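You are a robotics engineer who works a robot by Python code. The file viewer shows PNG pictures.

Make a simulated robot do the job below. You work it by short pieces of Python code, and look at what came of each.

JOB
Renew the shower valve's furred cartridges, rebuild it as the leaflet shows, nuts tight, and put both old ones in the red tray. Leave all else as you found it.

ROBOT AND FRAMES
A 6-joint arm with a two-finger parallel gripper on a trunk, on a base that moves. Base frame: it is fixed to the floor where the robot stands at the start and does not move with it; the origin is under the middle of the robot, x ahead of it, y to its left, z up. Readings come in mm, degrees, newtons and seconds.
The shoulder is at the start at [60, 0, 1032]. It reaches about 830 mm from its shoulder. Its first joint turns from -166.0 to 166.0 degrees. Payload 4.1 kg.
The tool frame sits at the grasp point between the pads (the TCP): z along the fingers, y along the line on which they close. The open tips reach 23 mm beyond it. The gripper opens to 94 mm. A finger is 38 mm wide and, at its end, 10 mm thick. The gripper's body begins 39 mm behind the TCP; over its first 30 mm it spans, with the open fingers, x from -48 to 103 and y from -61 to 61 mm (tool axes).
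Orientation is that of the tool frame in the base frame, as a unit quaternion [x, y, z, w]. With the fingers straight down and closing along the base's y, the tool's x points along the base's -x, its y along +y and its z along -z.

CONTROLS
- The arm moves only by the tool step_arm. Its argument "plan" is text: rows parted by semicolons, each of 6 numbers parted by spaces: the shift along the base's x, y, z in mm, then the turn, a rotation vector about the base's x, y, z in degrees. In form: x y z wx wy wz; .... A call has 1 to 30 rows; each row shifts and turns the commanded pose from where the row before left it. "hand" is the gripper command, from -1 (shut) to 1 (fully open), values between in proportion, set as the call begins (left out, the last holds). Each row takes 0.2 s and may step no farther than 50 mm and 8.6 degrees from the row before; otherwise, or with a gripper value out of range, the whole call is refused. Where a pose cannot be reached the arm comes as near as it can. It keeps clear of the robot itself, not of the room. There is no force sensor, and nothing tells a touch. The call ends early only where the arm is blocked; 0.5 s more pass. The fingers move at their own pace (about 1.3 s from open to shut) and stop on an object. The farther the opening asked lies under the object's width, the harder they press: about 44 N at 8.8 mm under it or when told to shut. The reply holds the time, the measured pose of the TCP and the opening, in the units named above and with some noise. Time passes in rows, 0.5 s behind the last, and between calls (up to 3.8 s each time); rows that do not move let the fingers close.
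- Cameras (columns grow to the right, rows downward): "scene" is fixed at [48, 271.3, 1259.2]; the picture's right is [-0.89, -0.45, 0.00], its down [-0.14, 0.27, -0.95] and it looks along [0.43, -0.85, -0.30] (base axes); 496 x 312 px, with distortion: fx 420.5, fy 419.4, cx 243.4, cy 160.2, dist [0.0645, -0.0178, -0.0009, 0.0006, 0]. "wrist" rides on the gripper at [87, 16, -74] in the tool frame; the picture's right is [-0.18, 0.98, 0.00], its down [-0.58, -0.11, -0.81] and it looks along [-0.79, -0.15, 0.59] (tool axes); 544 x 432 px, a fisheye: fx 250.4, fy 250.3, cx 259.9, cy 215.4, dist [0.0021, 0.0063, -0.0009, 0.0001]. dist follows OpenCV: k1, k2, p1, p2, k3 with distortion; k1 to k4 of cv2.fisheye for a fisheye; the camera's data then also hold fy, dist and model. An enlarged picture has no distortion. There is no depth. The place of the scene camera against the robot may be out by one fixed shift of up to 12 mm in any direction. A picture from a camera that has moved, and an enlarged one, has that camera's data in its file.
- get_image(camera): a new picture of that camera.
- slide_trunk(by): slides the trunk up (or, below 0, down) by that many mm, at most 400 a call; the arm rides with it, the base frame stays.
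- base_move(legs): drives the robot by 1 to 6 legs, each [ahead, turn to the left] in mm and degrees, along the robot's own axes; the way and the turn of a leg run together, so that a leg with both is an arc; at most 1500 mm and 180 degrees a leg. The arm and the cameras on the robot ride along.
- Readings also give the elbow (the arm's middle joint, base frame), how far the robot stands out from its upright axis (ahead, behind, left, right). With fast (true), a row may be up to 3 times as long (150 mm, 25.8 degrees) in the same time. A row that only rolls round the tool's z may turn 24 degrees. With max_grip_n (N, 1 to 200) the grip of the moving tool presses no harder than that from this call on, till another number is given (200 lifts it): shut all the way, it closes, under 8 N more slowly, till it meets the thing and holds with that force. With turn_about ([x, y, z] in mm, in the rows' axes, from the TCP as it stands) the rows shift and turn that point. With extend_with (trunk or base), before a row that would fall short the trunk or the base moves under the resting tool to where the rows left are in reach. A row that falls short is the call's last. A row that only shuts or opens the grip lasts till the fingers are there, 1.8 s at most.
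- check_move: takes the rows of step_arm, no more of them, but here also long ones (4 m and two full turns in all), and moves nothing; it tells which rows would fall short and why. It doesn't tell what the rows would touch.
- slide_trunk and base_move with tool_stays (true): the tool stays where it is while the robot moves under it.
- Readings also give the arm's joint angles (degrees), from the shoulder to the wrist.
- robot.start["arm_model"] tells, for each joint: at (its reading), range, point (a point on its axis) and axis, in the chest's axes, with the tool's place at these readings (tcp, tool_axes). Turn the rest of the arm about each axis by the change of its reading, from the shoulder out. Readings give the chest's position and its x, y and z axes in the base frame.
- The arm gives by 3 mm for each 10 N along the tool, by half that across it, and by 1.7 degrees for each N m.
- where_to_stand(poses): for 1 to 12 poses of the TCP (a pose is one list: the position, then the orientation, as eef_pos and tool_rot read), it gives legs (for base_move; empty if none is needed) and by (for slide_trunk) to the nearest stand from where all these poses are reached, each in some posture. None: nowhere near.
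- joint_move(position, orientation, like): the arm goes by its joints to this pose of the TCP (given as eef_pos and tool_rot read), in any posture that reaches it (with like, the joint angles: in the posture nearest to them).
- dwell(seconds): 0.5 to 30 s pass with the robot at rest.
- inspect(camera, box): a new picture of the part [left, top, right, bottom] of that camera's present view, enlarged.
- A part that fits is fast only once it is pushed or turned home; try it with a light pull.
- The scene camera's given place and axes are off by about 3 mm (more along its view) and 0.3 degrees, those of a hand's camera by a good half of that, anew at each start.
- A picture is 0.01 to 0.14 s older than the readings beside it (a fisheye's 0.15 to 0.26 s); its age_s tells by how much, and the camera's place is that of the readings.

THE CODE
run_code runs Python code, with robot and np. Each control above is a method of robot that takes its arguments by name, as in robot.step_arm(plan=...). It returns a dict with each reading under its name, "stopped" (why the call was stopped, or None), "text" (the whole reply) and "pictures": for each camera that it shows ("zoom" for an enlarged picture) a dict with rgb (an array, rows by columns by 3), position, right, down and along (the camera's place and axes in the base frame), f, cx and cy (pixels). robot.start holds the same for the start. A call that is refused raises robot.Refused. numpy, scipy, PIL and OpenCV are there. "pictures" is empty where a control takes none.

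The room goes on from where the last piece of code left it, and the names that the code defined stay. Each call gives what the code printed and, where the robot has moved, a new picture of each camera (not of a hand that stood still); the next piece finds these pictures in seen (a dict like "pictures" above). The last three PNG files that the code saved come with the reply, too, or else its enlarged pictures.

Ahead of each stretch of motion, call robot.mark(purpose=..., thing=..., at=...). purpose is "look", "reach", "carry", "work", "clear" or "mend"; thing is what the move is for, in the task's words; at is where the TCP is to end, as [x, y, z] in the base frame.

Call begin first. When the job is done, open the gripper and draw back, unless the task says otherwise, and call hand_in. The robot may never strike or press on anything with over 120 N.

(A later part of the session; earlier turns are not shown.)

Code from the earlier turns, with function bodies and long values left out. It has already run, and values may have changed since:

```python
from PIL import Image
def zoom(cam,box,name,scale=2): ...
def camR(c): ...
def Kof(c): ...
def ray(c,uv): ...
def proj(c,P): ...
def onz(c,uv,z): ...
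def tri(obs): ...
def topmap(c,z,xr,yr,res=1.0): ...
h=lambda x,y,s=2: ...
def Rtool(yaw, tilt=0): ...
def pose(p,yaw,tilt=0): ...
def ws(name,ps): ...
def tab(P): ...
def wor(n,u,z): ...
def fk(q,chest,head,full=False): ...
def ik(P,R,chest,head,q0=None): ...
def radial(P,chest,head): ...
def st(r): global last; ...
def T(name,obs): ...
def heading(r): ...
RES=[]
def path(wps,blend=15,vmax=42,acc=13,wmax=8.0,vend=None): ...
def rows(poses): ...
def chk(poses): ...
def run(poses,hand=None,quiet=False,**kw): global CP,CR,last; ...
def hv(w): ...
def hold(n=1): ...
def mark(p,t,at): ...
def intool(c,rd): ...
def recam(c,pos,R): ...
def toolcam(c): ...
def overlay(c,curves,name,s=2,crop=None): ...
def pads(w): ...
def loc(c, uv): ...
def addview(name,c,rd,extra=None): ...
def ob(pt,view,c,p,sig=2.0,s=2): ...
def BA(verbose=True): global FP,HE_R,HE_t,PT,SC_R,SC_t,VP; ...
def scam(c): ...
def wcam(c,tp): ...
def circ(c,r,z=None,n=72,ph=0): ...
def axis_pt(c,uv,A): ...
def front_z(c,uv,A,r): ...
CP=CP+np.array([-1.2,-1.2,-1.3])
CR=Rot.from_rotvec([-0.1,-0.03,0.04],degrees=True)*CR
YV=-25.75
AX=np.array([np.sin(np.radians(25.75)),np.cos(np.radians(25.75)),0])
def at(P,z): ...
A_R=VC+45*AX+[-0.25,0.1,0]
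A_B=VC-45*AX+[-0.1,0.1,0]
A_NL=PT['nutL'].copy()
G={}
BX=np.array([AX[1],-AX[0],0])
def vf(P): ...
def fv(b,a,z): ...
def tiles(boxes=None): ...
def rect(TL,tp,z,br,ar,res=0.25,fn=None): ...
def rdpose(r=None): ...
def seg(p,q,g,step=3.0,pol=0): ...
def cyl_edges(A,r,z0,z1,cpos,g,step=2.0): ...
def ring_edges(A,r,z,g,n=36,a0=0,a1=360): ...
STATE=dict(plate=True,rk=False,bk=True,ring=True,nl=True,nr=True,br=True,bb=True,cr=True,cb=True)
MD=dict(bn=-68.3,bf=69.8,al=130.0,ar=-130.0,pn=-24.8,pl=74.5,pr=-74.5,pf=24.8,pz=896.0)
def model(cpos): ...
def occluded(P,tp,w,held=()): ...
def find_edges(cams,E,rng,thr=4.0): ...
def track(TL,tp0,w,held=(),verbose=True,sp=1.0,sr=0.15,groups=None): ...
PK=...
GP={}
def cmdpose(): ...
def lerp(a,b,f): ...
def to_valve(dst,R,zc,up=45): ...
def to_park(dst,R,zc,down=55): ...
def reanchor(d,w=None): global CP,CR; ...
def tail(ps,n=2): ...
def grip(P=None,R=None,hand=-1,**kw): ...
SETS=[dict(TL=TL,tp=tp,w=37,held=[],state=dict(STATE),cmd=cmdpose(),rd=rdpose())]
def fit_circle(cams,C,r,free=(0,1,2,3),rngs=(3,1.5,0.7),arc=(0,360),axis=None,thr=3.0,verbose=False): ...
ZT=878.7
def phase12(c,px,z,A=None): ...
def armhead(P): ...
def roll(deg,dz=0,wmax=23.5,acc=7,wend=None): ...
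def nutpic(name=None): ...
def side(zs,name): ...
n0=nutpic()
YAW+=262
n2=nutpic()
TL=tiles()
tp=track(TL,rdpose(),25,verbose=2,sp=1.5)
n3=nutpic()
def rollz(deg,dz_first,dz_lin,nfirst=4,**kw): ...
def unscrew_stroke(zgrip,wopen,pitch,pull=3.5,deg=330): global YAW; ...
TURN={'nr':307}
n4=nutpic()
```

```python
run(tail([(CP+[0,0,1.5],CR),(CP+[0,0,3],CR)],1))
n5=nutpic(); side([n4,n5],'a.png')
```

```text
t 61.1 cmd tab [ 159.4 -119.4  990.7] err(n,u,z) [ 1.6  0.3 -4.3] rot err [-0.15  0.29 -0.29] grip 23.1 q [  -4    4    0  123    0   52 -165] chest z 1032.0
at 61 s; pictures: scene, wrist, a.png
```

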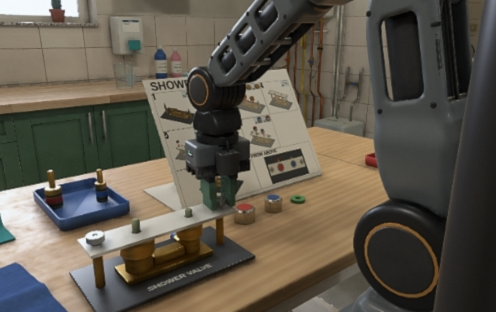

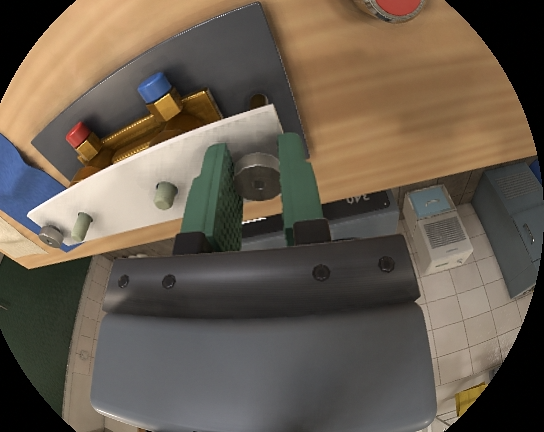

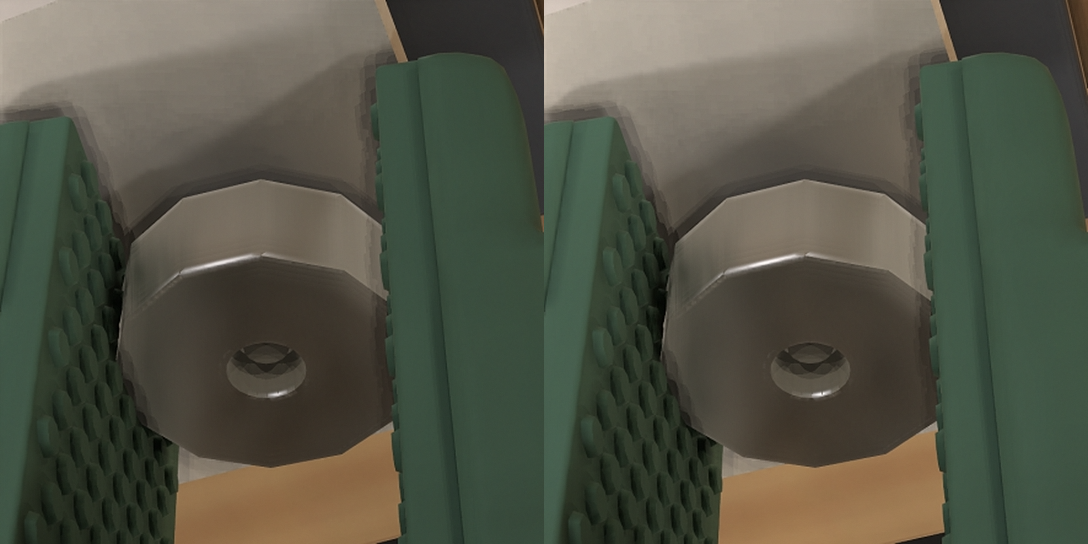

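```python
zg=984.1; pics=[]
for k in range(2):
    unscrew_stroke(zg,36,1.0,pull=6.0); TURN['nr']+=330; zg+=0.9
    pics.append(nutpic())
    if RES[-1]['e'][2]>-2.6: print('free?'); break
side(pics,'a.png'); print(TURN)
```

```text
t 70.6 cmd tab [ 159.4 -119.4  991. ] err(n,u,z) [ 1.1  0.3 -4. ] rot err [-0.22  0.07 -0.18] grip 22.7 q [  -4    4    0  124    0   52 -165] chest z 1032.4 
t 80.0 cmd tab [ 159.4 -119.4  991.9] err(n,u,z) [1.  0.3 2.3] rot err [-0.03 -0.11 -0.29] grip 24.5 q [  -4    4    0  123    0   54 -166] chest z 1032.3 
free?
{'nr': 1297}
at 80 s; pictures: scene, wrist, a.png
```

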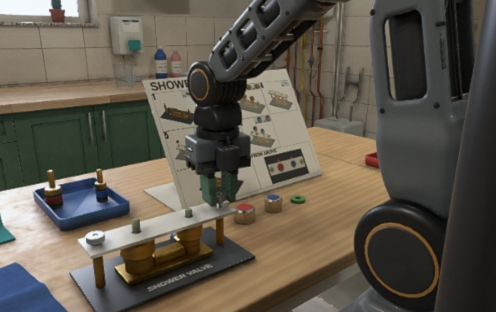

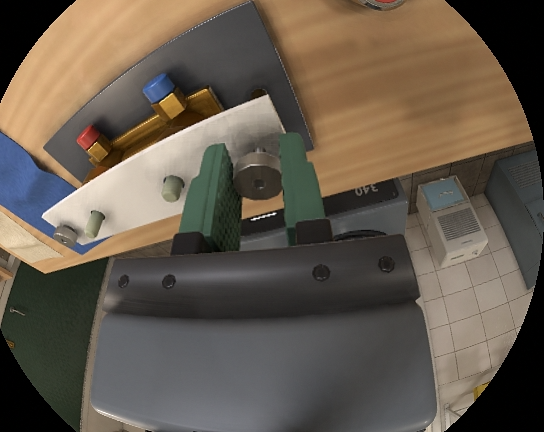

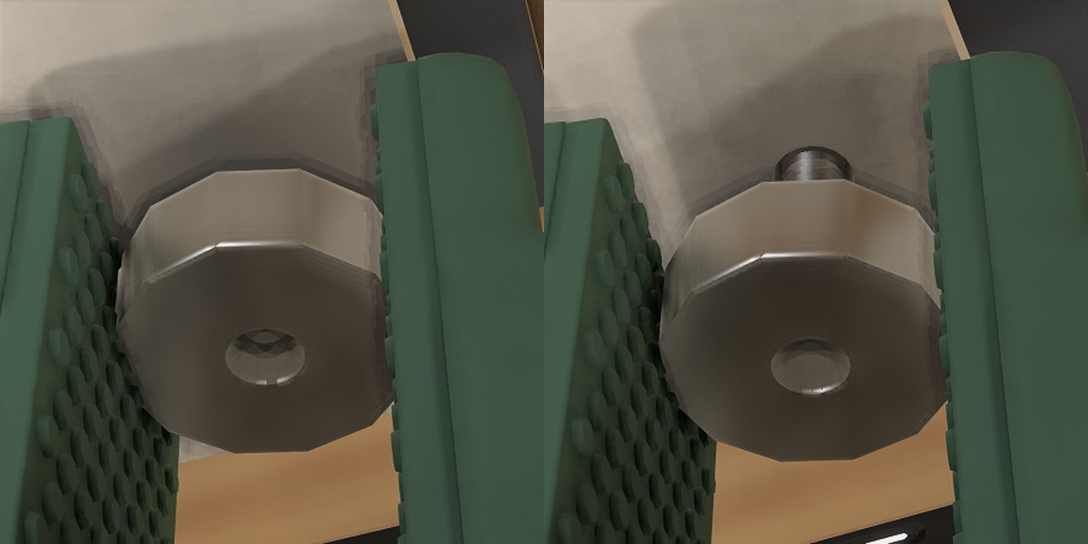

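```python
TILT=0.0
def ypath(wps,**kw):
    "wps: (P, yaw or None[, tilt]); returns poses and the last yaw, tilt"
    out=[]; p,y,t=CP.copy(),YAW,TILT; tilted=TILT!=0
    for w in wps:
        P=np.array(w[0],float); Y=y if w[1] is None else w[1]; Tl=w[2] if len(w)>2 else t; tilted|=Tl!=0
        n=max(1,int(np.ceil(abs(Y-y)/45)))
        for i in range(1,n+1): out.append((lerp(p,P,i/n),Rtool(lerp(y,Y,i/n),lerp(t,Tl,i/n))))
        p,y,t=P,Y,Tl
    kw.setdefault('wmax',8.2 if tilted else 18)
    return path(out,**kw),y,t
def go(wps,hand=None,rest=1,show=False,**kw):
    global YAW,TILT
    ps,y,t=ypath(wps,**kw)
    if show: print([vf(p).round().astype(int).tolist() for p,_ in ps])
    r=run(tail(ps,rest),hand=hand); YAW,TILT=y,t; return r
print(YAW,(Rtool(YAW)*CR.inv()).magnitude())
PK['plate']=wor(80,-345,0); PK['nl']=PK['plate']+72*AX; PK['nr']=PK['plate']-72*AX
G['nr']=pics[-1]; STATE['nr']=False
dst=at(PK['nr'],ZT+25.0-1.0); mark('carry','right thumb nut',dst)
go([(at(CP,1015),None),(at(lerp(CP,dst,0.3),1010),100),(dst+[0,0,45],YV),(dst,YV)],blend=16,acc=10,vend=(8,5),show=True)
GP['nr']=CP.copy(); d0=nutpic()
mark('clear','right thumb nut',CP+[0,0,40])
run(hold(),hand=hv(42)); d1=nutpic(); side([d0,d1],'a.png'); G['nr_rel']=d1
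```

```text
146.1 8.588635876399053e-07
[[0, -105, 997], [0, -107, 1011], [-5, -126, 1014], [-11, -153, 1012], [-19, -186, 1010], [-27, -216, 1004], [-33, -244, 995], [-40, -273, 987], [-47, -302, 978], [-54, -330, 970], [-61, -359, 961], [-67, -386, 953], [-72, -404, 941], [-72, -405, 922], [-72, -405, 911], [-72, -405, 906], [-72, -405, 903]]
Traceback (most recent call last):
  File "code47", line 22, in <module>
    go([(at(CP,1015),None),(at(lerp(CP,dst,0.3),1010),100),(dst+[0,0,45],YV),(dst,YV)],blend=16,acc=10,vend=(8,5),show=True)
    ~~^^^^^^^^^^^^^^^^^^^^^^^^^^^^^^^^^^^^^^^^^^^^^^^^^^^^^^^^^^^^^^^^^^^^^^^^^^^^^^^^^^^^^^^^^^^^^^^^^^^^^^^^^^^^^^^^^^^^^^
  File "code47", line 17, in go
    r=run(tail(ps,rest),hand=hand); YAW,TILT=y,t; return r
  File "code20", line 46, in run
    r=robot.step_arm(plan=pl,**kw); CP,CR=p,R; last=r
Refused: row 3 steps farther than a row can; nothing moved
at 80 s; pictures: scene, wrist
```

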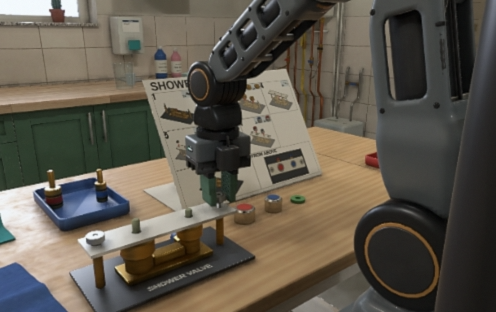

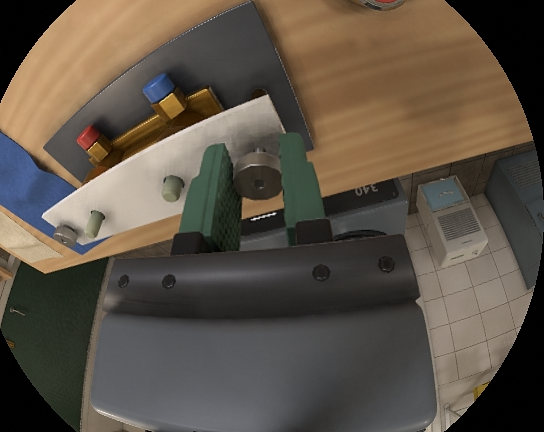

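```python
_yp=ypath
def ypath(wps,**kw): kw.setdefault('wmax',8.35); return _yp(wps,**kw)
YP={'nr':4.25}
go([(at(CP,1015),None),(at(lerp(CP,dst,0.3),1010),102),(dst+[0,0,45],YP['nr']),(dst,YP['nr'])],blend=16,acc=10,vend=(8,5),show=True)
GP['nr']=CP.copy(); d0=nutpic()
mark('clear','right thumb nut',CP+[0,0,40])
run(hold(),hand=hv(42)); d1=nutpic(); side([d0,d1],'a.png'); G['nr_rel']=d1
```

```text
[[0, -105, 997], [0, -106, 1012], [-3, -116, 1014], [-6, -130, 1014], [-10, -147, 1013], [-14, -164, 1012], [-18, -180, 1011], [-22, -197, 1009], [-26, -215, 1004], [-31, -233, 999], [-35, -250, 994], [-39, -268, 988], [-43, -286, 983], [-48, -303, 978], [-52, -321, 973], [-56, -339, 967], [-60, -356, 962], [-65, -374, 957], [-69, -391, 952], [-72, -404, 944], [-72, -405, 923], [-72, -405, 912], [-72, -405, 907], [-72, -405, 903]]
t 85.0 cmd tab [  77.7 -417.   902.7] err(n,u,z) [-0.1  0.8  2.1] rot err [ 0.23 -0.11 -0.35] grip 24.5 q [ 46  19   0 121   0  40 -74] chest z 1032.5 
t 86.0 cmd tab [  77.7 -417.   902.7] err(n,u,z) [-0.1  0.9 -0.4] rot err [ 0.23  0.01 -0.35] grip 42.4 q [ 46  19   0 121   0  40 -74] chest z 1032.3
at 86 s; pictures: scene, wrist, a.png
```

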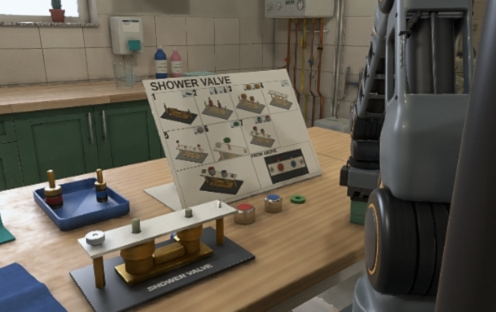

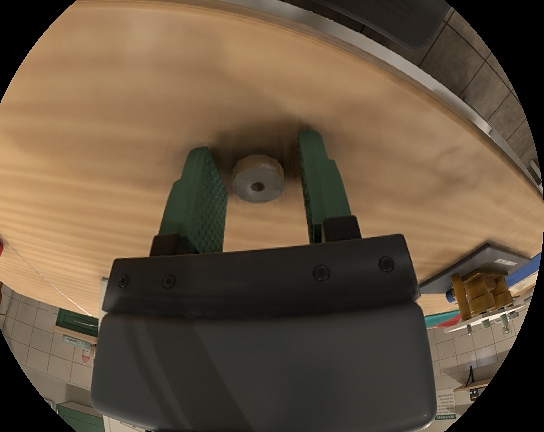

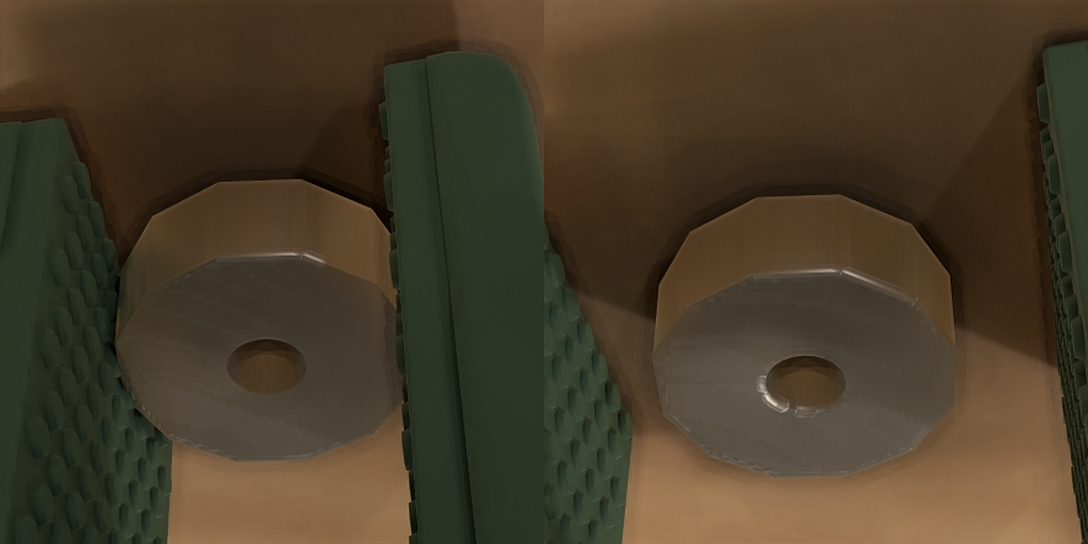

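```python
dst=at(A_NL,982.6); mark('reach','left thumb nut',dst)
a=CP.copy()
go([(a+[0,0,40],None),(at(lerp(a,dst,0.45),1020),-57),(at(dst,1020),-132.5),(dst,None)],blend=18,vend=(8,5),rest=1,show=True)
TL=tiles(); tp=track(TL,rdpose(),42,verbose=2,sp=1.5)
SETS.append(dict(TL=TL,tp=tp,w=42,held=[],state=dict(STATE),cmd=cmdpose(),rd=rdpose()))
n0=nutpic('a.png')
```

```text
[[-72, -405, 909], [-72, -405, 928], [-70, -389, 948], [-66, -359, 958], [-61, -328, 969], [-57, -298, 979], [-53, -268, 989], [-48, -237, 999], [-44, -207, 1009], [-40, -176, 1019], [-35, -146, 1020], [-31, -116, 1020], [-27, -86, 1020], [-23, -56, 1020], [-18, -26, 1020], [-14, 4, 1020], [-10, 34, 1020], [-6, 65, 1020], [-2, 92, 1020], [0, 105, 1005], [0, 105, 992], [0, 105, 987], [0, 105, 983]]
t 91.0 cmd tab [166.1  90.3 982.6] err(n,u,z) [1.1 0.2 0.3] rot err [0.06 0.15 0.04] grip 42.4 q [-33  17   0 107   0  56 142] chest z 1032.3 
  track: valve frame [  0.65 104.73 985.31] +- [0.3 0.1 0.3] | minus cmd (b,a,z) [ 0.65 -0.21  2.71] rot [ 0.05  0.11 -0.05] | minus reading [-0.4  -0.46  2.41]
   {'bF': (86, 0.07, 0.11), 'bR': (10, 0.01, 0.01), 'pF': (1, 0.22, 0.0), 'pL': (14, 0.04, 0.04), 'pN': (12, 0.03, 0.02), 'postLL': (15, 0.14, 0.07), 'postLR': (9, -0.01, 0.03)}
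at 91 s; pictures: scene, wrist, a.png
```

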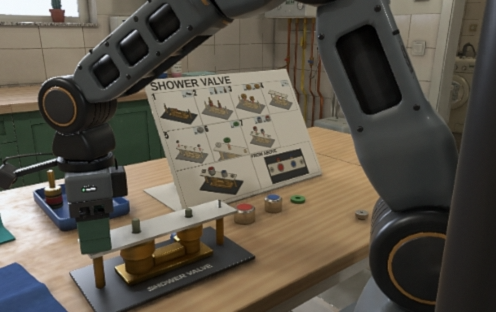

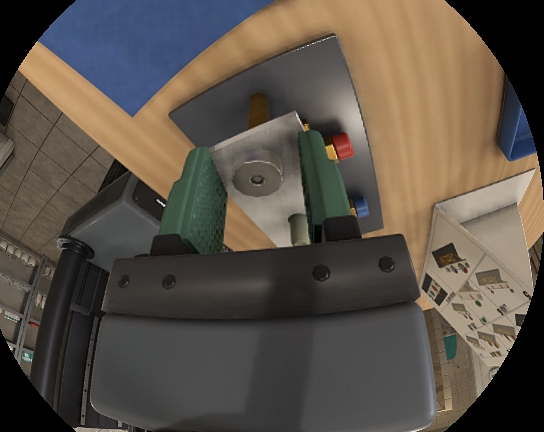

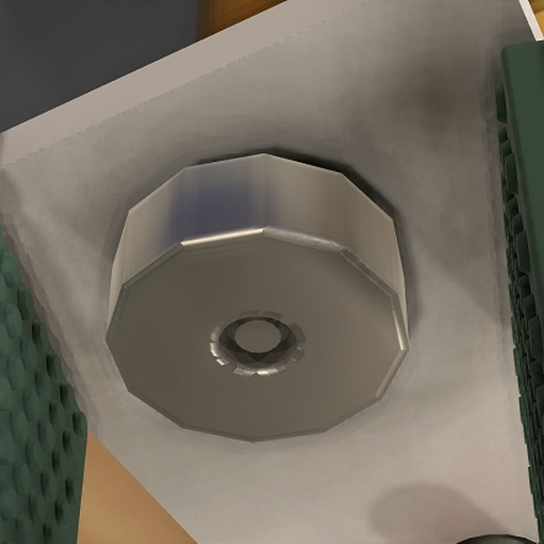

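```python
mark('work','left thumb nut',CP)
run(hold()+roll(308,1.5),hand=-1); YAW+=308; TURN['nl']=308
pics=[nutpic()]; zg=983.3
for k,pull in enumerate((1.0,4.5,5.5)):
    unscrew_stroke(zg,36,1.0,pull=pull); TURN['nl']+=330; zg+=0.9
    pics.append(nutpic())
    if k>0 and RES[-1]['e'][2]>-1.5: print('free?'); break
side(pics[-2:],'a.png'); print(TURN)
```

```text
t 95.4 cmd tab [166.1  90.3 984.1] err(n,u,z) [ 1.4  0.5 -0.2] rot err [ 0.12  0.22 -0.2 ] grip 23.1 q [ -33   17    0  107    0   56 -166] chest z 1032.3 
t 104.8 cmd tab [166.1  90.3 985.2] err(n,u,z) [ 0.8  0.  -0.5] rot err [ 0.    0.   -0.31] grip 24.3 q [ -34   17    0  108    0   56 -166] chest z 1032.3 
t 114.2 cmd tab [166.1  90.3 989.6] err(n,u,z) [ 1.1  0.6 -4.7] rot err [-0.33  0.24 -0.43] grip 24.8 q [ -34   17    0  107    0   56 -165] chest z 1032.1 
t 123.4 cmd tab [166.1  90.3 991.5] err(n,u,z) [ 0.1 -0.2  1.2] rot err [-0.11  0.   -0.31] grip 23.1 q [ -34   16    0  107    0   57 -166] chest z 1031.9 
free?
{'nr': 1297, 'nl': 1298}
at 123 s; pictures: scene, wrist, a.png
```

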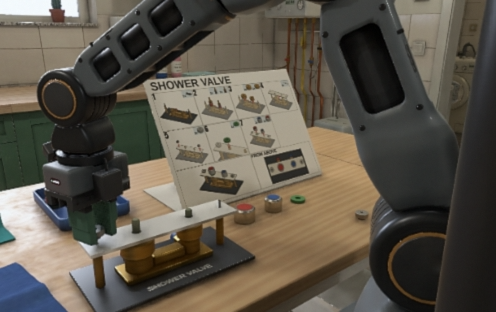

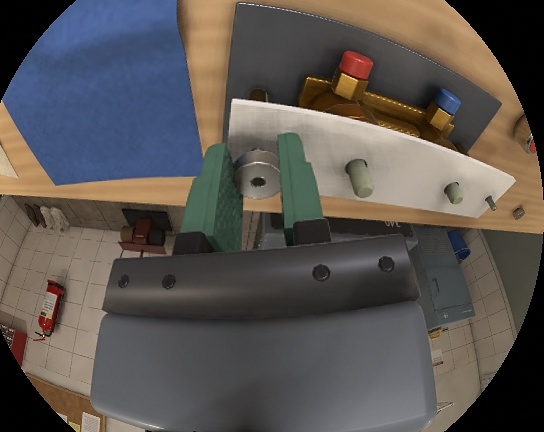

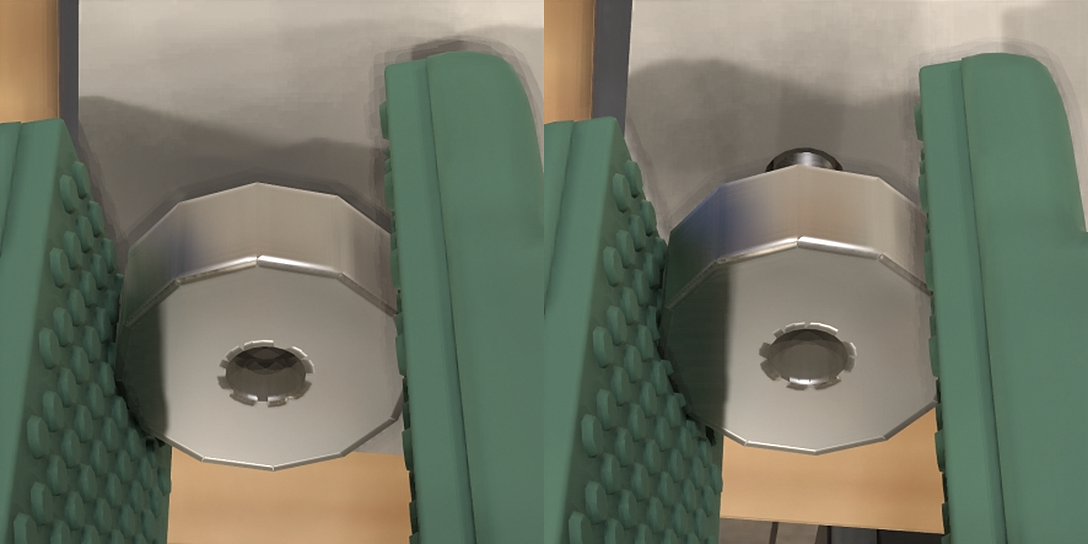

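```python
G['nl']=pics[-1]; STATE['nl']=False
YP['nl']=YV+90
dst=at(PK['nl'],ZT+25.2); mark('carry','left thumb nut',dst)
a=CP.copy()
go([(at(a,1020),None),(at(lerp(a,dst,0.68),1018),100),(dst+[0,0,45],YP['nl']),(dst,None)],blend=16,acc=11,vend=(8,5),show=True)
GP['nl']=CP.copy(); d0=nutpic()
mark('clear','left thumb nut',CP+[0,0,40])
run(hold(),hand=hv(42)); d1=nutpic(); side([d0,d1],'a.png'); G['nl_rel']=d1
ZS6=zoom('scene',[72,188,252,272],'b.png')
```

```text
[[0, 105, 997], [0, 104, 1014], [-4, 87, 1020], [-8, 62, 1020], [-14, 35, 1019], [-19, 8, 1019], [-24, -19, 1019], [-30, -47, 1019], [-35, -74, 1019], [-41, -101, 1018], [-46, -128, 1018], [-51, -155, 1011], [-57, -182, 995], [-62, -209, 979], [-67, -236, 963], [-72, -258, 948], [-72, -261, 925], [-72, -261, 913], [-72, -261, 908], [-72, -261, 904]]
t 128.0 cmd tab [  82.3 -273.   903.9] err(n,u,z) [-1.1  0.2  0.2] rot err [-0.02  0.26 -0.49] grip 23.1 q [  26    7    0  138    0   35 -114] chest z 1031.9 
t 128.8 cmd tab [  82.3 -273.   903.9] err(n,u,z) [-1.1  0.3  0.2] rot err [-0.02  0.26 -0.49] grip 42.1 q [  26    7    0  138    0   35 -114] chest z 1031.9
at 129 s; pictures: scene, wrist, a.png, b.png
```

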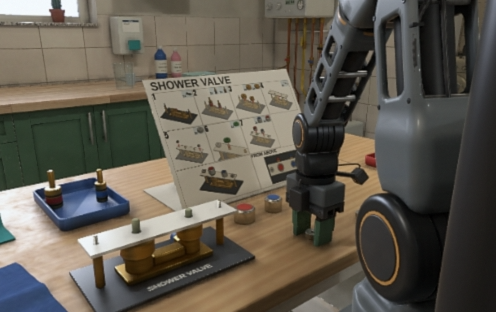

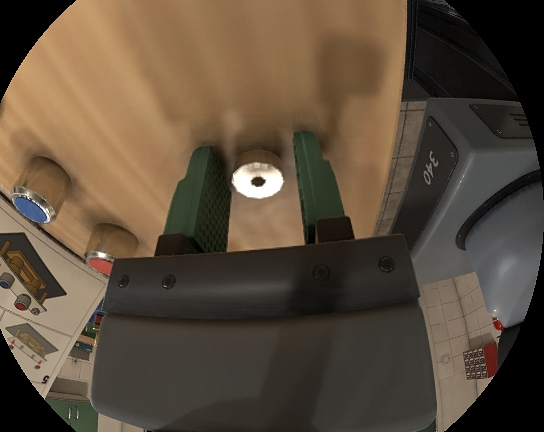

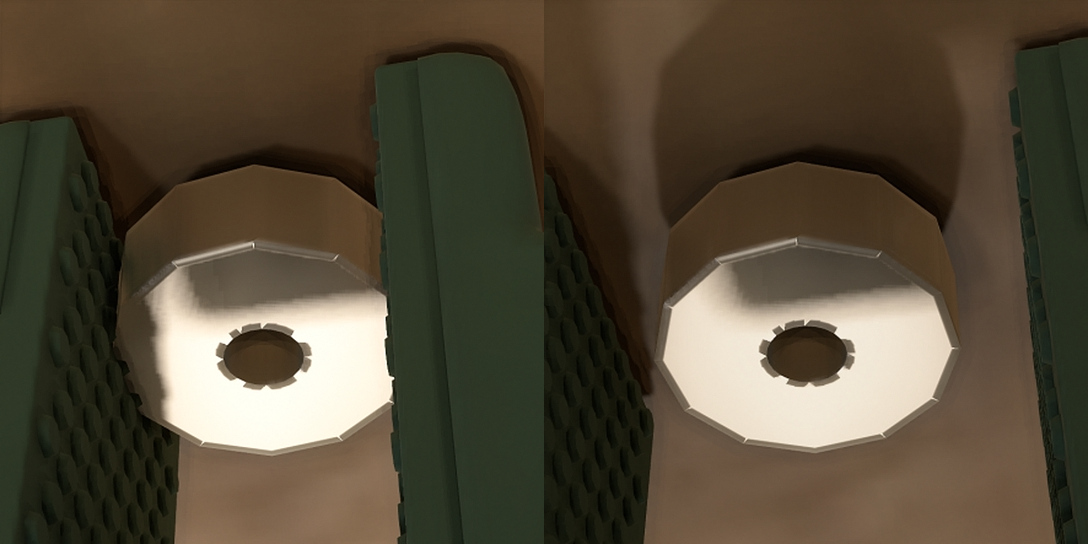

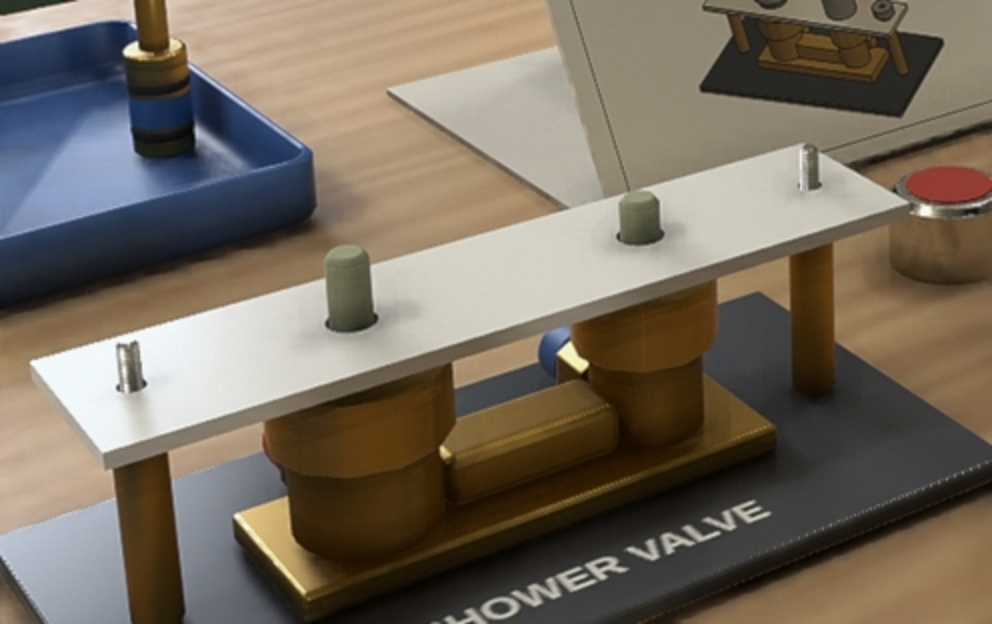

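```python
dst=fv(0.2,0,967.5); mark('reach','plate',dst)
a=CP.copy()
go([(a+[0,0,45],None),(at(lerp(a,dst,0.42),1018),None),(at(dst,1018),None),(dst,None)],hand=hv(76),blend=18,vend=(8,5),rest=2,show=True)
TL=tiles(); tp=track(TL,rdpose(),76,verbose=2,sp=1.5)
SETS.append(dict(TL=TL,tp=tp,w=76,held=[],state=dict(STATE),cmd=cmdpose(),rd=rdpose()))
z=zoom('wrist',[130,10,400,250],'a.png')
```

```text
[[-72, -261, 910], [-72, -261, 928], [-69, -251, 955], [-60, -218, 976], [-51, -185, 997], [-42, -152, 1016], [-31, -113, 1018], [-20, -74, 1018], [-10, -36, 1018], [0, -2, 1013], [0, 0, 989], [0, 0, 976], [0, 0, 971], [0, 0, 968]]
t 132.1 cmd tab [163.  -14.6 967.5] err(n,u,z) [ 1.1 -0.1  1.1] rot err [-0.02  0.26 -0.49] grip 75.6 q [-20  10   0 119   0  50 -68] chest z 1031.9 
  track: valve frame [  1.    -1.74 968.43] +- [0.2 0.2 0.2] | minus cmd (b,a,z) [ 0.8  -1.74  0.93] rot [-0.13 -0.04 -0.51] | minus reading [-0.29 -1.69 -0.17]
   {'bF': (5, 0.08, 0.02), 'bN': (29, 0.47, 0.04), 'pF': (50, -0.01, 0.05), 'pN': (39, -0.19, 0.02), 'txtA': (96, 0.0, 0.02), 'txtB': (66, -0.01, 0.05)}
at 132 s; pictures: scene, wrist, a.png
```

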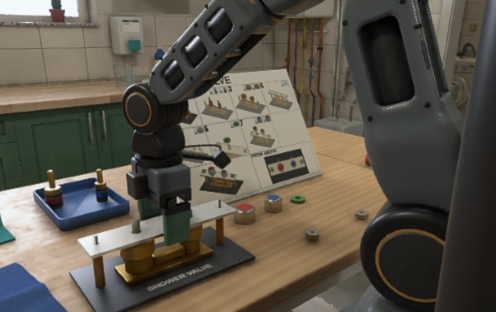

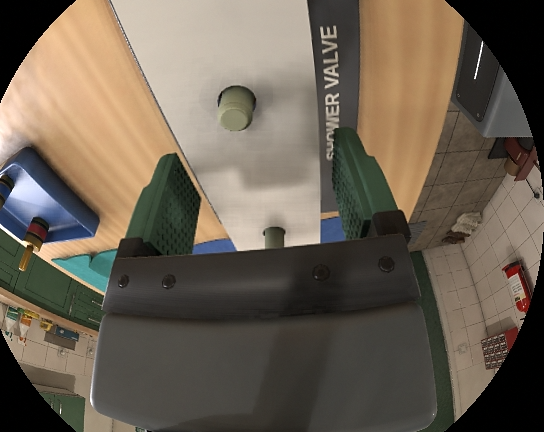

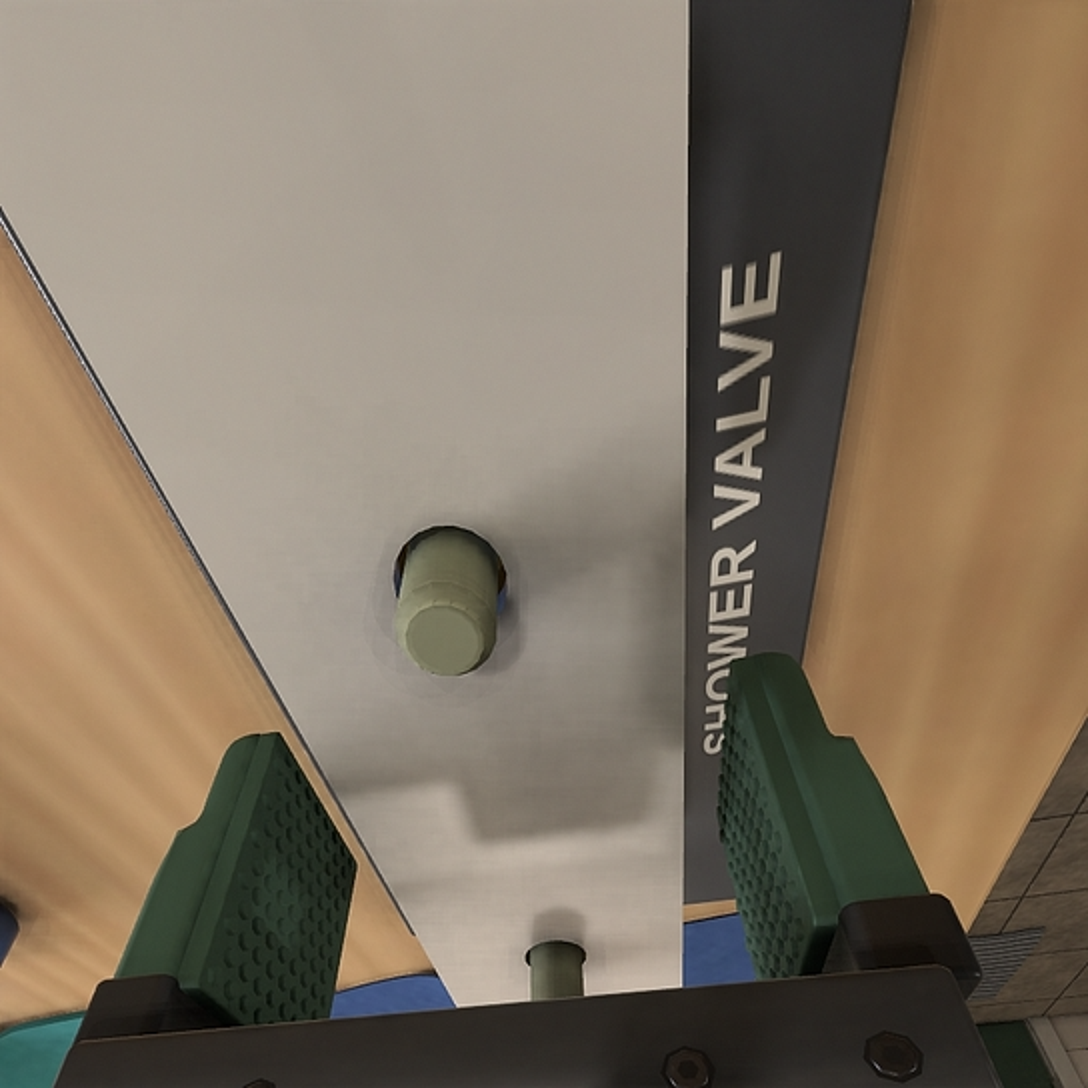

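```python
YAW+=0.5
grip(CP+1.5*AX-0.8*BX,Rtool(YAW))
TL=tiles(); tp=track(TL,rdpose(),57,verbose=2,sp=1.5)
SETS.append(dict(TL=TL,tp=tp,w=57,held=[],state=dict(STATE),cmd=cmdpose(),rd=rdpose()))
GP_plate_valve=(CP.copy(),YAW,tp)
G['plate']=zoom('wrist',[130,10,400,250],'x.png',1)
mark('carry','plate',at(PK['plate'],ZT+14+15))
go([(at(CP,1003),None)],vmax=9,acc=5,rest=2)
G['plate_up']=zoom('wrist',[130,10,400,250],'x.png',1); side([G['plate'],G['plate_up']],'x.png')
z=zoom('scene',[72,178,252,272],'b.png')
```

```text
t 133.5 cmd tab [162.2 -13.  967.5] err(n,u,z) [1.4 1.4 1.9] rot err [ 0.04  0.16 -0.23] grip 56.9 q [-21  10   0 119   0  50 -68] chest z 1031.9 
  track: valve frame [  0.14   0.75 968.44] +- [0.2 0.3 0.3] | minus cmd (b,a,z) [ 0.74 -0.75  0.94] rot [-0.06 -0.06 -0.33] | minus reading [-0.61 -2.16 -0.96]
   {'bF': (3, 0.25, 0.03), 'bN': (40, 0.4, 0.02), 'pF': (35, -0.0, 0.07), 'pN': (20, -0.36, 0.03), 'txtA': (95, 0.01, 0.03), 'txtB': (53, 0.0, 0.04)}
t 135.2 cmd tab [ 162.2  -13.  1003. ] err(n,u,z) [ 0.8 -0.8  2. ] rot err [ 0.04  0.16 -0.23] grip 56.9 q [-20   7   0 117   0  57 -68] chest z 1031.9
at 135 s; pictures: scene, wrist, x.png, b.png
```

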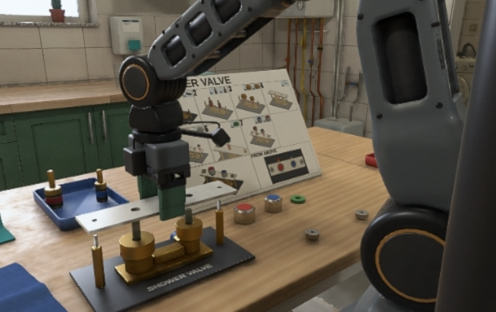

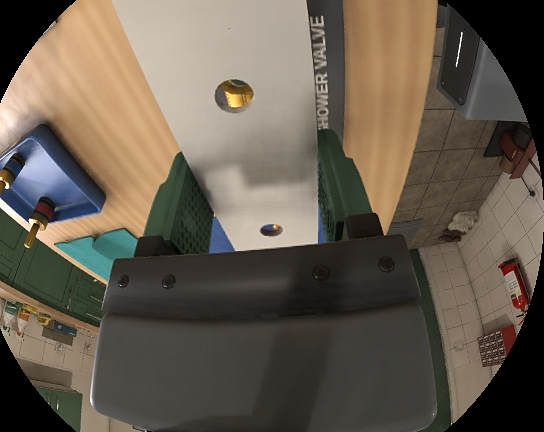

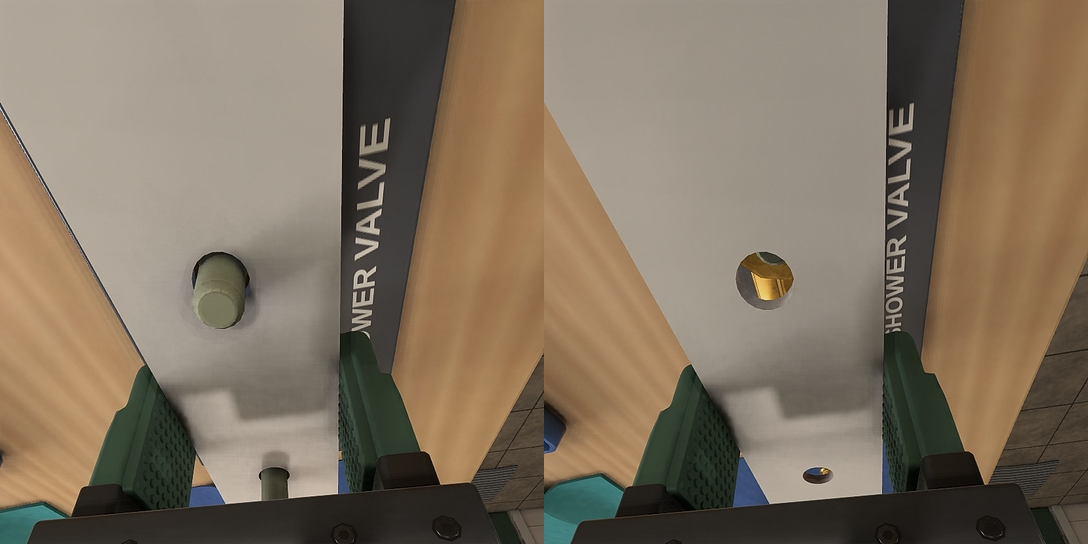

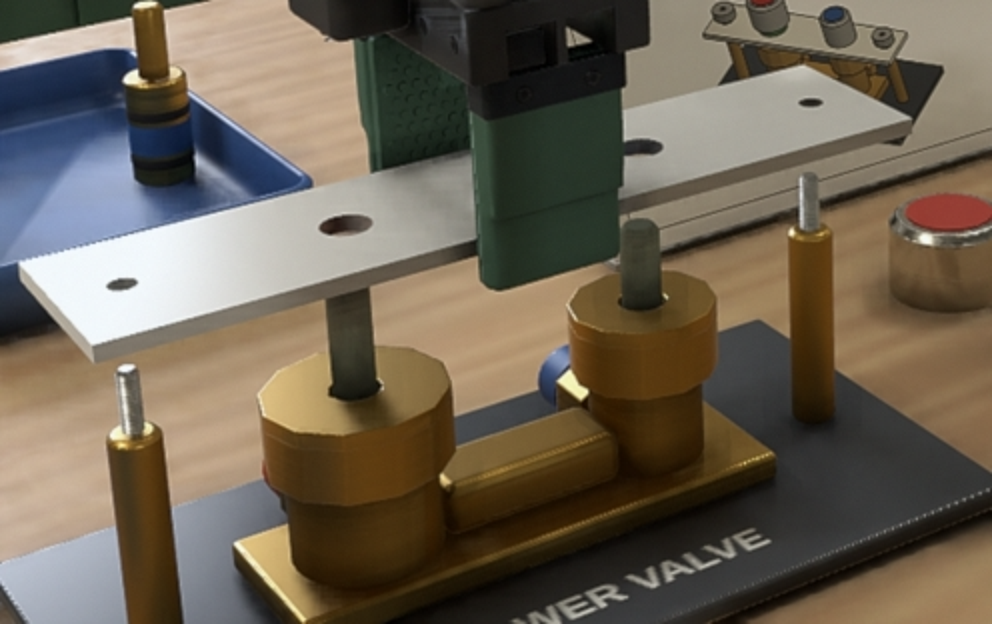

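```python
STATE['plate']=False
dst=at(PK['plate'],907.0); a=CP.copy()
go([(at(lerp(a,dst,0.12),1010),None),(at(lerp(a,dst,0.68),1005),None),(dst+[0,0,42],None),(dst,None)],blend=22,vmax=36,acc=10,vend=(9,4),rest=2,show=True)
GP['plate']=CP.copy(); YP['plate']=YAW
G['plate_down']=zoom('wrist',[130,10,400,250],'x.png',1)
z=zoom('scene',[270,190,375,256],'b.png')
ZS7=zoom('scene',[112,205,212,268],'c.png')
```

```text
[[-2, -3, 1004], [-5, -17, 1006], [-9, -40, 1009], [-16, -71, 1009], [-23, -105, 1008], [-30, -138, 1007], [-38, -172, 1006], [-45, -206, 1005], [-52, -238, 998], [-58, -269, 983], [-65, -299, 967], [-70, -325, 952], [-72, -333, 932], [-72, -333, 919], [-72, -333, 914], [-72, -333, 910], [-72, -333, 907]]
t 139.1 cmd tab [  80. -345.  907.] err(n,u,z) [-0.3 -0.5  2.8] rot err [ 0.04  0.16 -0.23] grip 56.9 q [  37   12    0  130    0   38 -125] chest z 1032.0
at 139 s; pictures: scene, wrist, x.png, b.png, c.png
```

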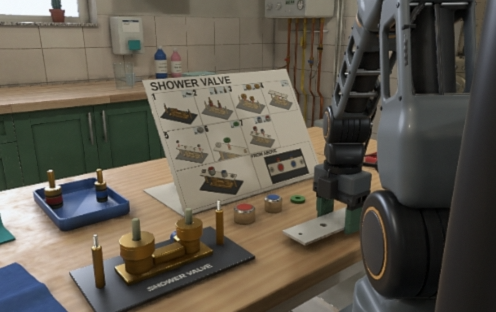

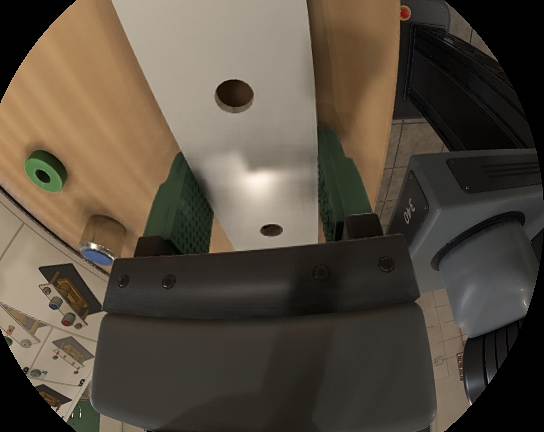

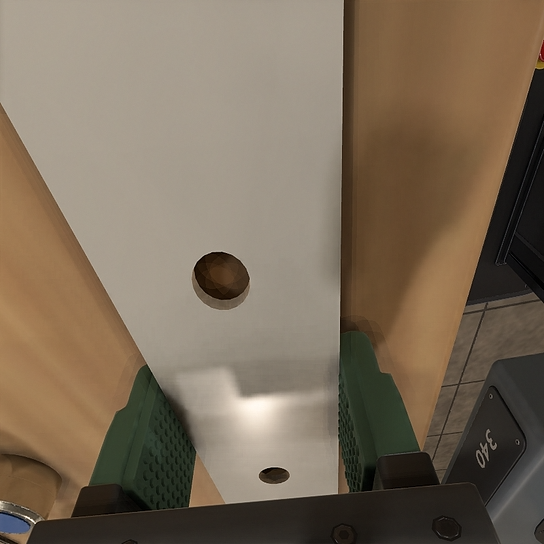

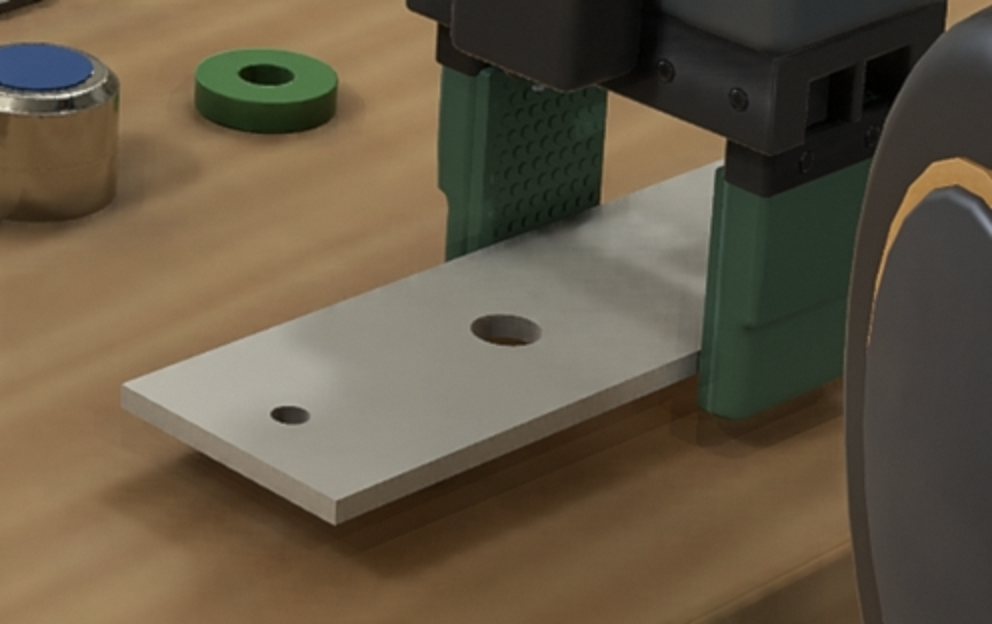

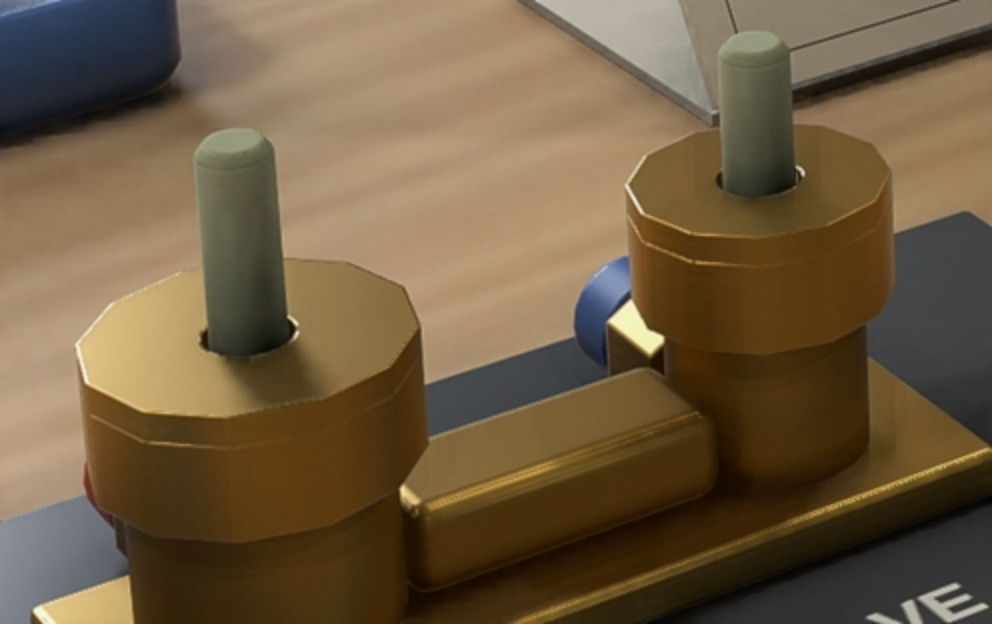

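```python
c=scam(z)
for p,b in [((336,501),-29),((121,385),29)]: print('plate top',axis_pt(c,h(*p),PK['plate']+121*AX+b*BX))
c=scam(ZS7)
print('red top',axis_pt(c,h(249,335),A_R),'blue top',axis_pt(c,h(760,178),A_B), 'stems',axis_pt(c,h(234,141),A_R),axis_pt(c,h(754,42),A_B))
print(phase12(c,[(77,345),(80,381),(136,412),(229,418),(326,400),(395,364),(420,322),(404,285),(346,262),(180,273),(112,302)],946.3,A_R))
print(phase12(c,[(626,189),(645,220),(707,236),(785,235),(855,216),(877,151),(825,128),(645,155)],946.3,A_B))
print('bottoms',front_z(c,h(243,542),A_R,25.3),front_z(c,h(750,354),A_B,21.5))
print('housings',[axis_pt(c,h(*p),A_R) for p in [(130,600),(406,590)]],[axis_pt(c,h(*p),A_B) for p in [(666,365),(868,400)]])
```

```text
plate top (-1.2963852609307804, 898.8272718590865)
plate top (-1.0714584326329477, 898.4752902042871)
red top (0.05821971306283586, 946.6056898820809) blue top (-0.07911409215594162, 946.6264454473244) stems (-0.14795828008937012, 979.321842649247) (-0.044777714507977025, 971.245362582793)
(4.7, 0.85, np.float64(25.98), array([ -0.27,  44.98, 946.3 ]))
(6.8, 0.32, np.float64(21.75), array([ -0.13, -44.95, 946.3 ]))
bottoms 925.5208288943436 925.6168707986344
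housings [(21.218615675503337, 904.1438281824605), (-20.59203810800089, 898.9697141067915)] [(16.876922793857567, 913.4233247177342), (-16.63909964406635, 904.2222465926245)]
at 139 s; pictures: none, as the robot has not moved
```

```python
P=onz(c,np.array([h(*p) for p in [(626,189),(645,220),(707,236),(785,235),(855,216),(877,151),(825,128),(645,155)]]),946.5)-at(A_B,946.5); print(np.degrees(np.arctan2(P[:,1],P[:,0])),np.hypot(P[:,0],P[:,1]))
P=onz(c,np.array([h(*p) for p in [(77,345),(80,381),(136,412),(229,418),(326,400),(395,364),(420,322),(404,285),(346,262),(180,273),(112,302)]]),946.5)-at(A_R,946.5); print(np.degrees(np.arctan2(P[:,1],P[:,0])),np.hypot(P[:,0],P[:,1]))
run([(CP+[0,0,-1.6],CR)]); GP['plate']=CP.copy()
mark('clear','plate',CP+[0,0,45])
run(hold(),hand=hv(74))
G['plate_rel']=zoom('wrist',[130,10,400,250],'x.png',1); side([G['plate_down'],G['plate_rel']],'x.png')
```

```text
[  37.31   69.24  101.33  135.2   168.87 -123.15  -87.03    3.51] [21.94 22.58 21.61 21.47 21.99 21.28 21.34 22.25]
[  33.95   60.05   91.9   124.12  156.3  -173.04 -142.94 -113.61  -84.12  -25.03    2.91] [25.84 26.27 26.09 25.54 25.72 25.82 25.71 26.26 26.18 26.05 26.43]
t 139.6 cmd tab [  80.  -345.   905.4] err(n,u,z) [-0.4 -0.5  4.4] rot err [ 0.04  0.16 -0.23] grip 56.9 q [  37   12    0  130    0   38 -125] chest z 1032.0 
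t 140.6 cmd tab [  80.  -345.   905.4] err(n,u,z) [ 0.2 -0.   1. ] rot err [ 0.04  0.16 -0.23] grip 74.0 q [  37   12    0  130    0   37 -125] chest z 1031.9
at 141 s; pictures: scene, wrist, x.png
```

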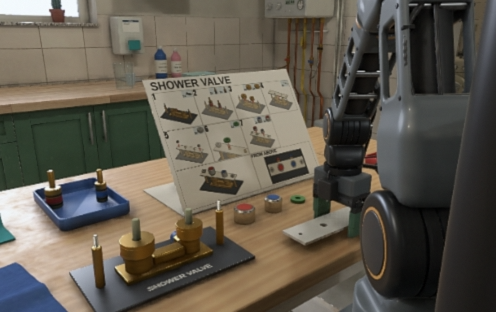

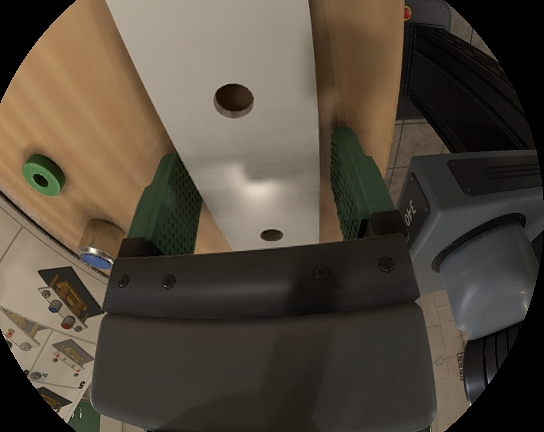

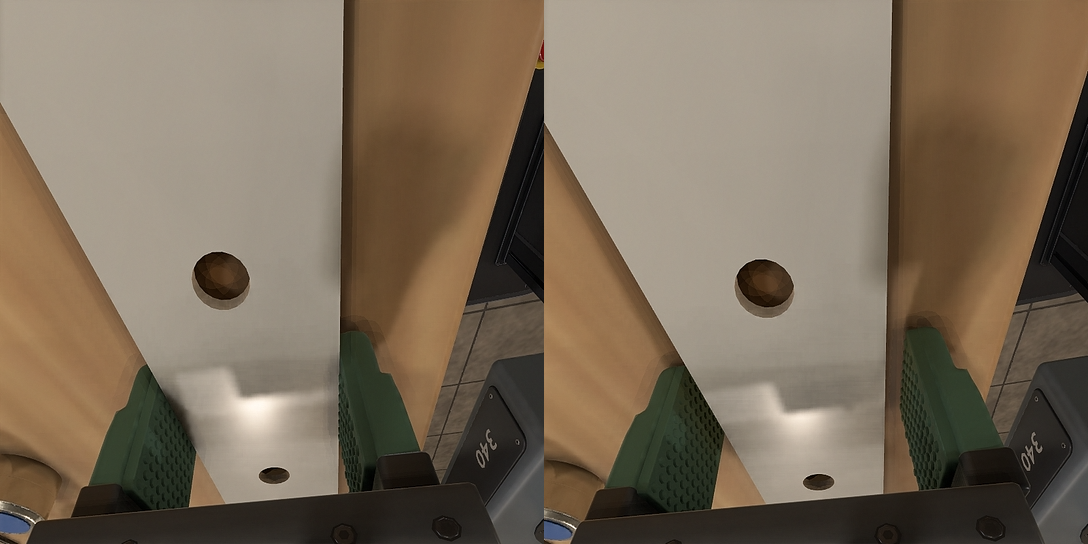

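```python
dst=at(A_B,951.0); mark('reach','brass nut (blue side)',dst)
a=CP.copy()
wps=[(a+[0,0,42],None),(at(lerp(a,dst,0.5),1022),-55),(at(dst,1022),-160),(at(dst,975),-175),(dst,None)]
go(wps,blend=16,vend=(8,5),rest=2,show=True)
MD['plate']=None
TL=tiles(); tp=track(TL,rdpose(),74,verbose=2,sp=1.5)
SETS.append(dict(TL=TL,tp=tp,w=74,held=[],state=dict(STATE),cmd=cmdpose(),rd=rdpose()))
def bigpic(name=None):
    z=robot.inspect(camera='wrist',box=[185,105,335,255])['pictures']['zoom']
    if name: Image.fromarray(z['rgb']).save(name)
    return z
b0=bigpic('a.png')
```

```text
[[-72, -333, 912], [-72, -333, 931], [-71, -328, 950], [-68, -318, 955], [-66, -308, 960], [-63, -298, 965], [-61, -288, 971], [-58, -278, 976], [-56, -268, 981], [-53, -259, 986], [-51, -249, 991], [-49, -239, 996], [-46, -229, 1001], [-44, -219, 1006], [-41, -209, 1012], [-39, -199, 1017], [-36, -189, 1021], [-33, -178, 1022], [-31, -167, 1022], [-28, -156, 1022], [-25, -144, 1022], [-22, -133, 1022], [-19, -122, 1022], [-17, -111, 1022], [-14, -99, 1022], [-11, -88, 1022], [-8, -77, 1022], [-5, -65, 1022], [-2, -54, 1022], [0, -45, 1017], [0, -45, 993], [0, -45, 974], [0, -45, 960], [0, -45, 955], [0, -45, 951]]
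t 147.0 cmd tab [ 161.1  -59.7 1016.8] err(n,u,z) [-0.8 -0.3 -0.1] rot err [-0.23 -0.04 -0.54] grip 74.0 q [-14   3   0 119   0  58 152] chest z 1031.9 
t 148.7 cmd tab [161.2 -59.5 951. ] err(n,u,z) [ 0.4 -2.   0.6] rot err [-0.11 -0.   -0.19] grip 74.0 q [-13  10   0 124   0  47 165] chest z 1031.9 
  track: valve frame [  1.08 -47.04 951.45] +- [0.2 0.2 0.1] | minus cmd (b,a,z) [ 1.22 -2.08  0.45] rot [ 0.01 -0.26 -0.05] | minus reading [ 0.73 -0.13 -0.15]
   {'bL': (18, -0.2, 0.07), 'bN': (5, 0.0, 0.01), 'bR': (22, 0.01, 0.03), 'postLL': (26, -0.06, 0.09), 'postLR': (27, -0.07, 0.13), 'qR': (6, -0.03, 0.01), 'txtA': (54, -0.02, 0.06), 'txtB': (23, 0.06, 0.11)}
at 149 s; pictures: scene, wrist, a.png
```

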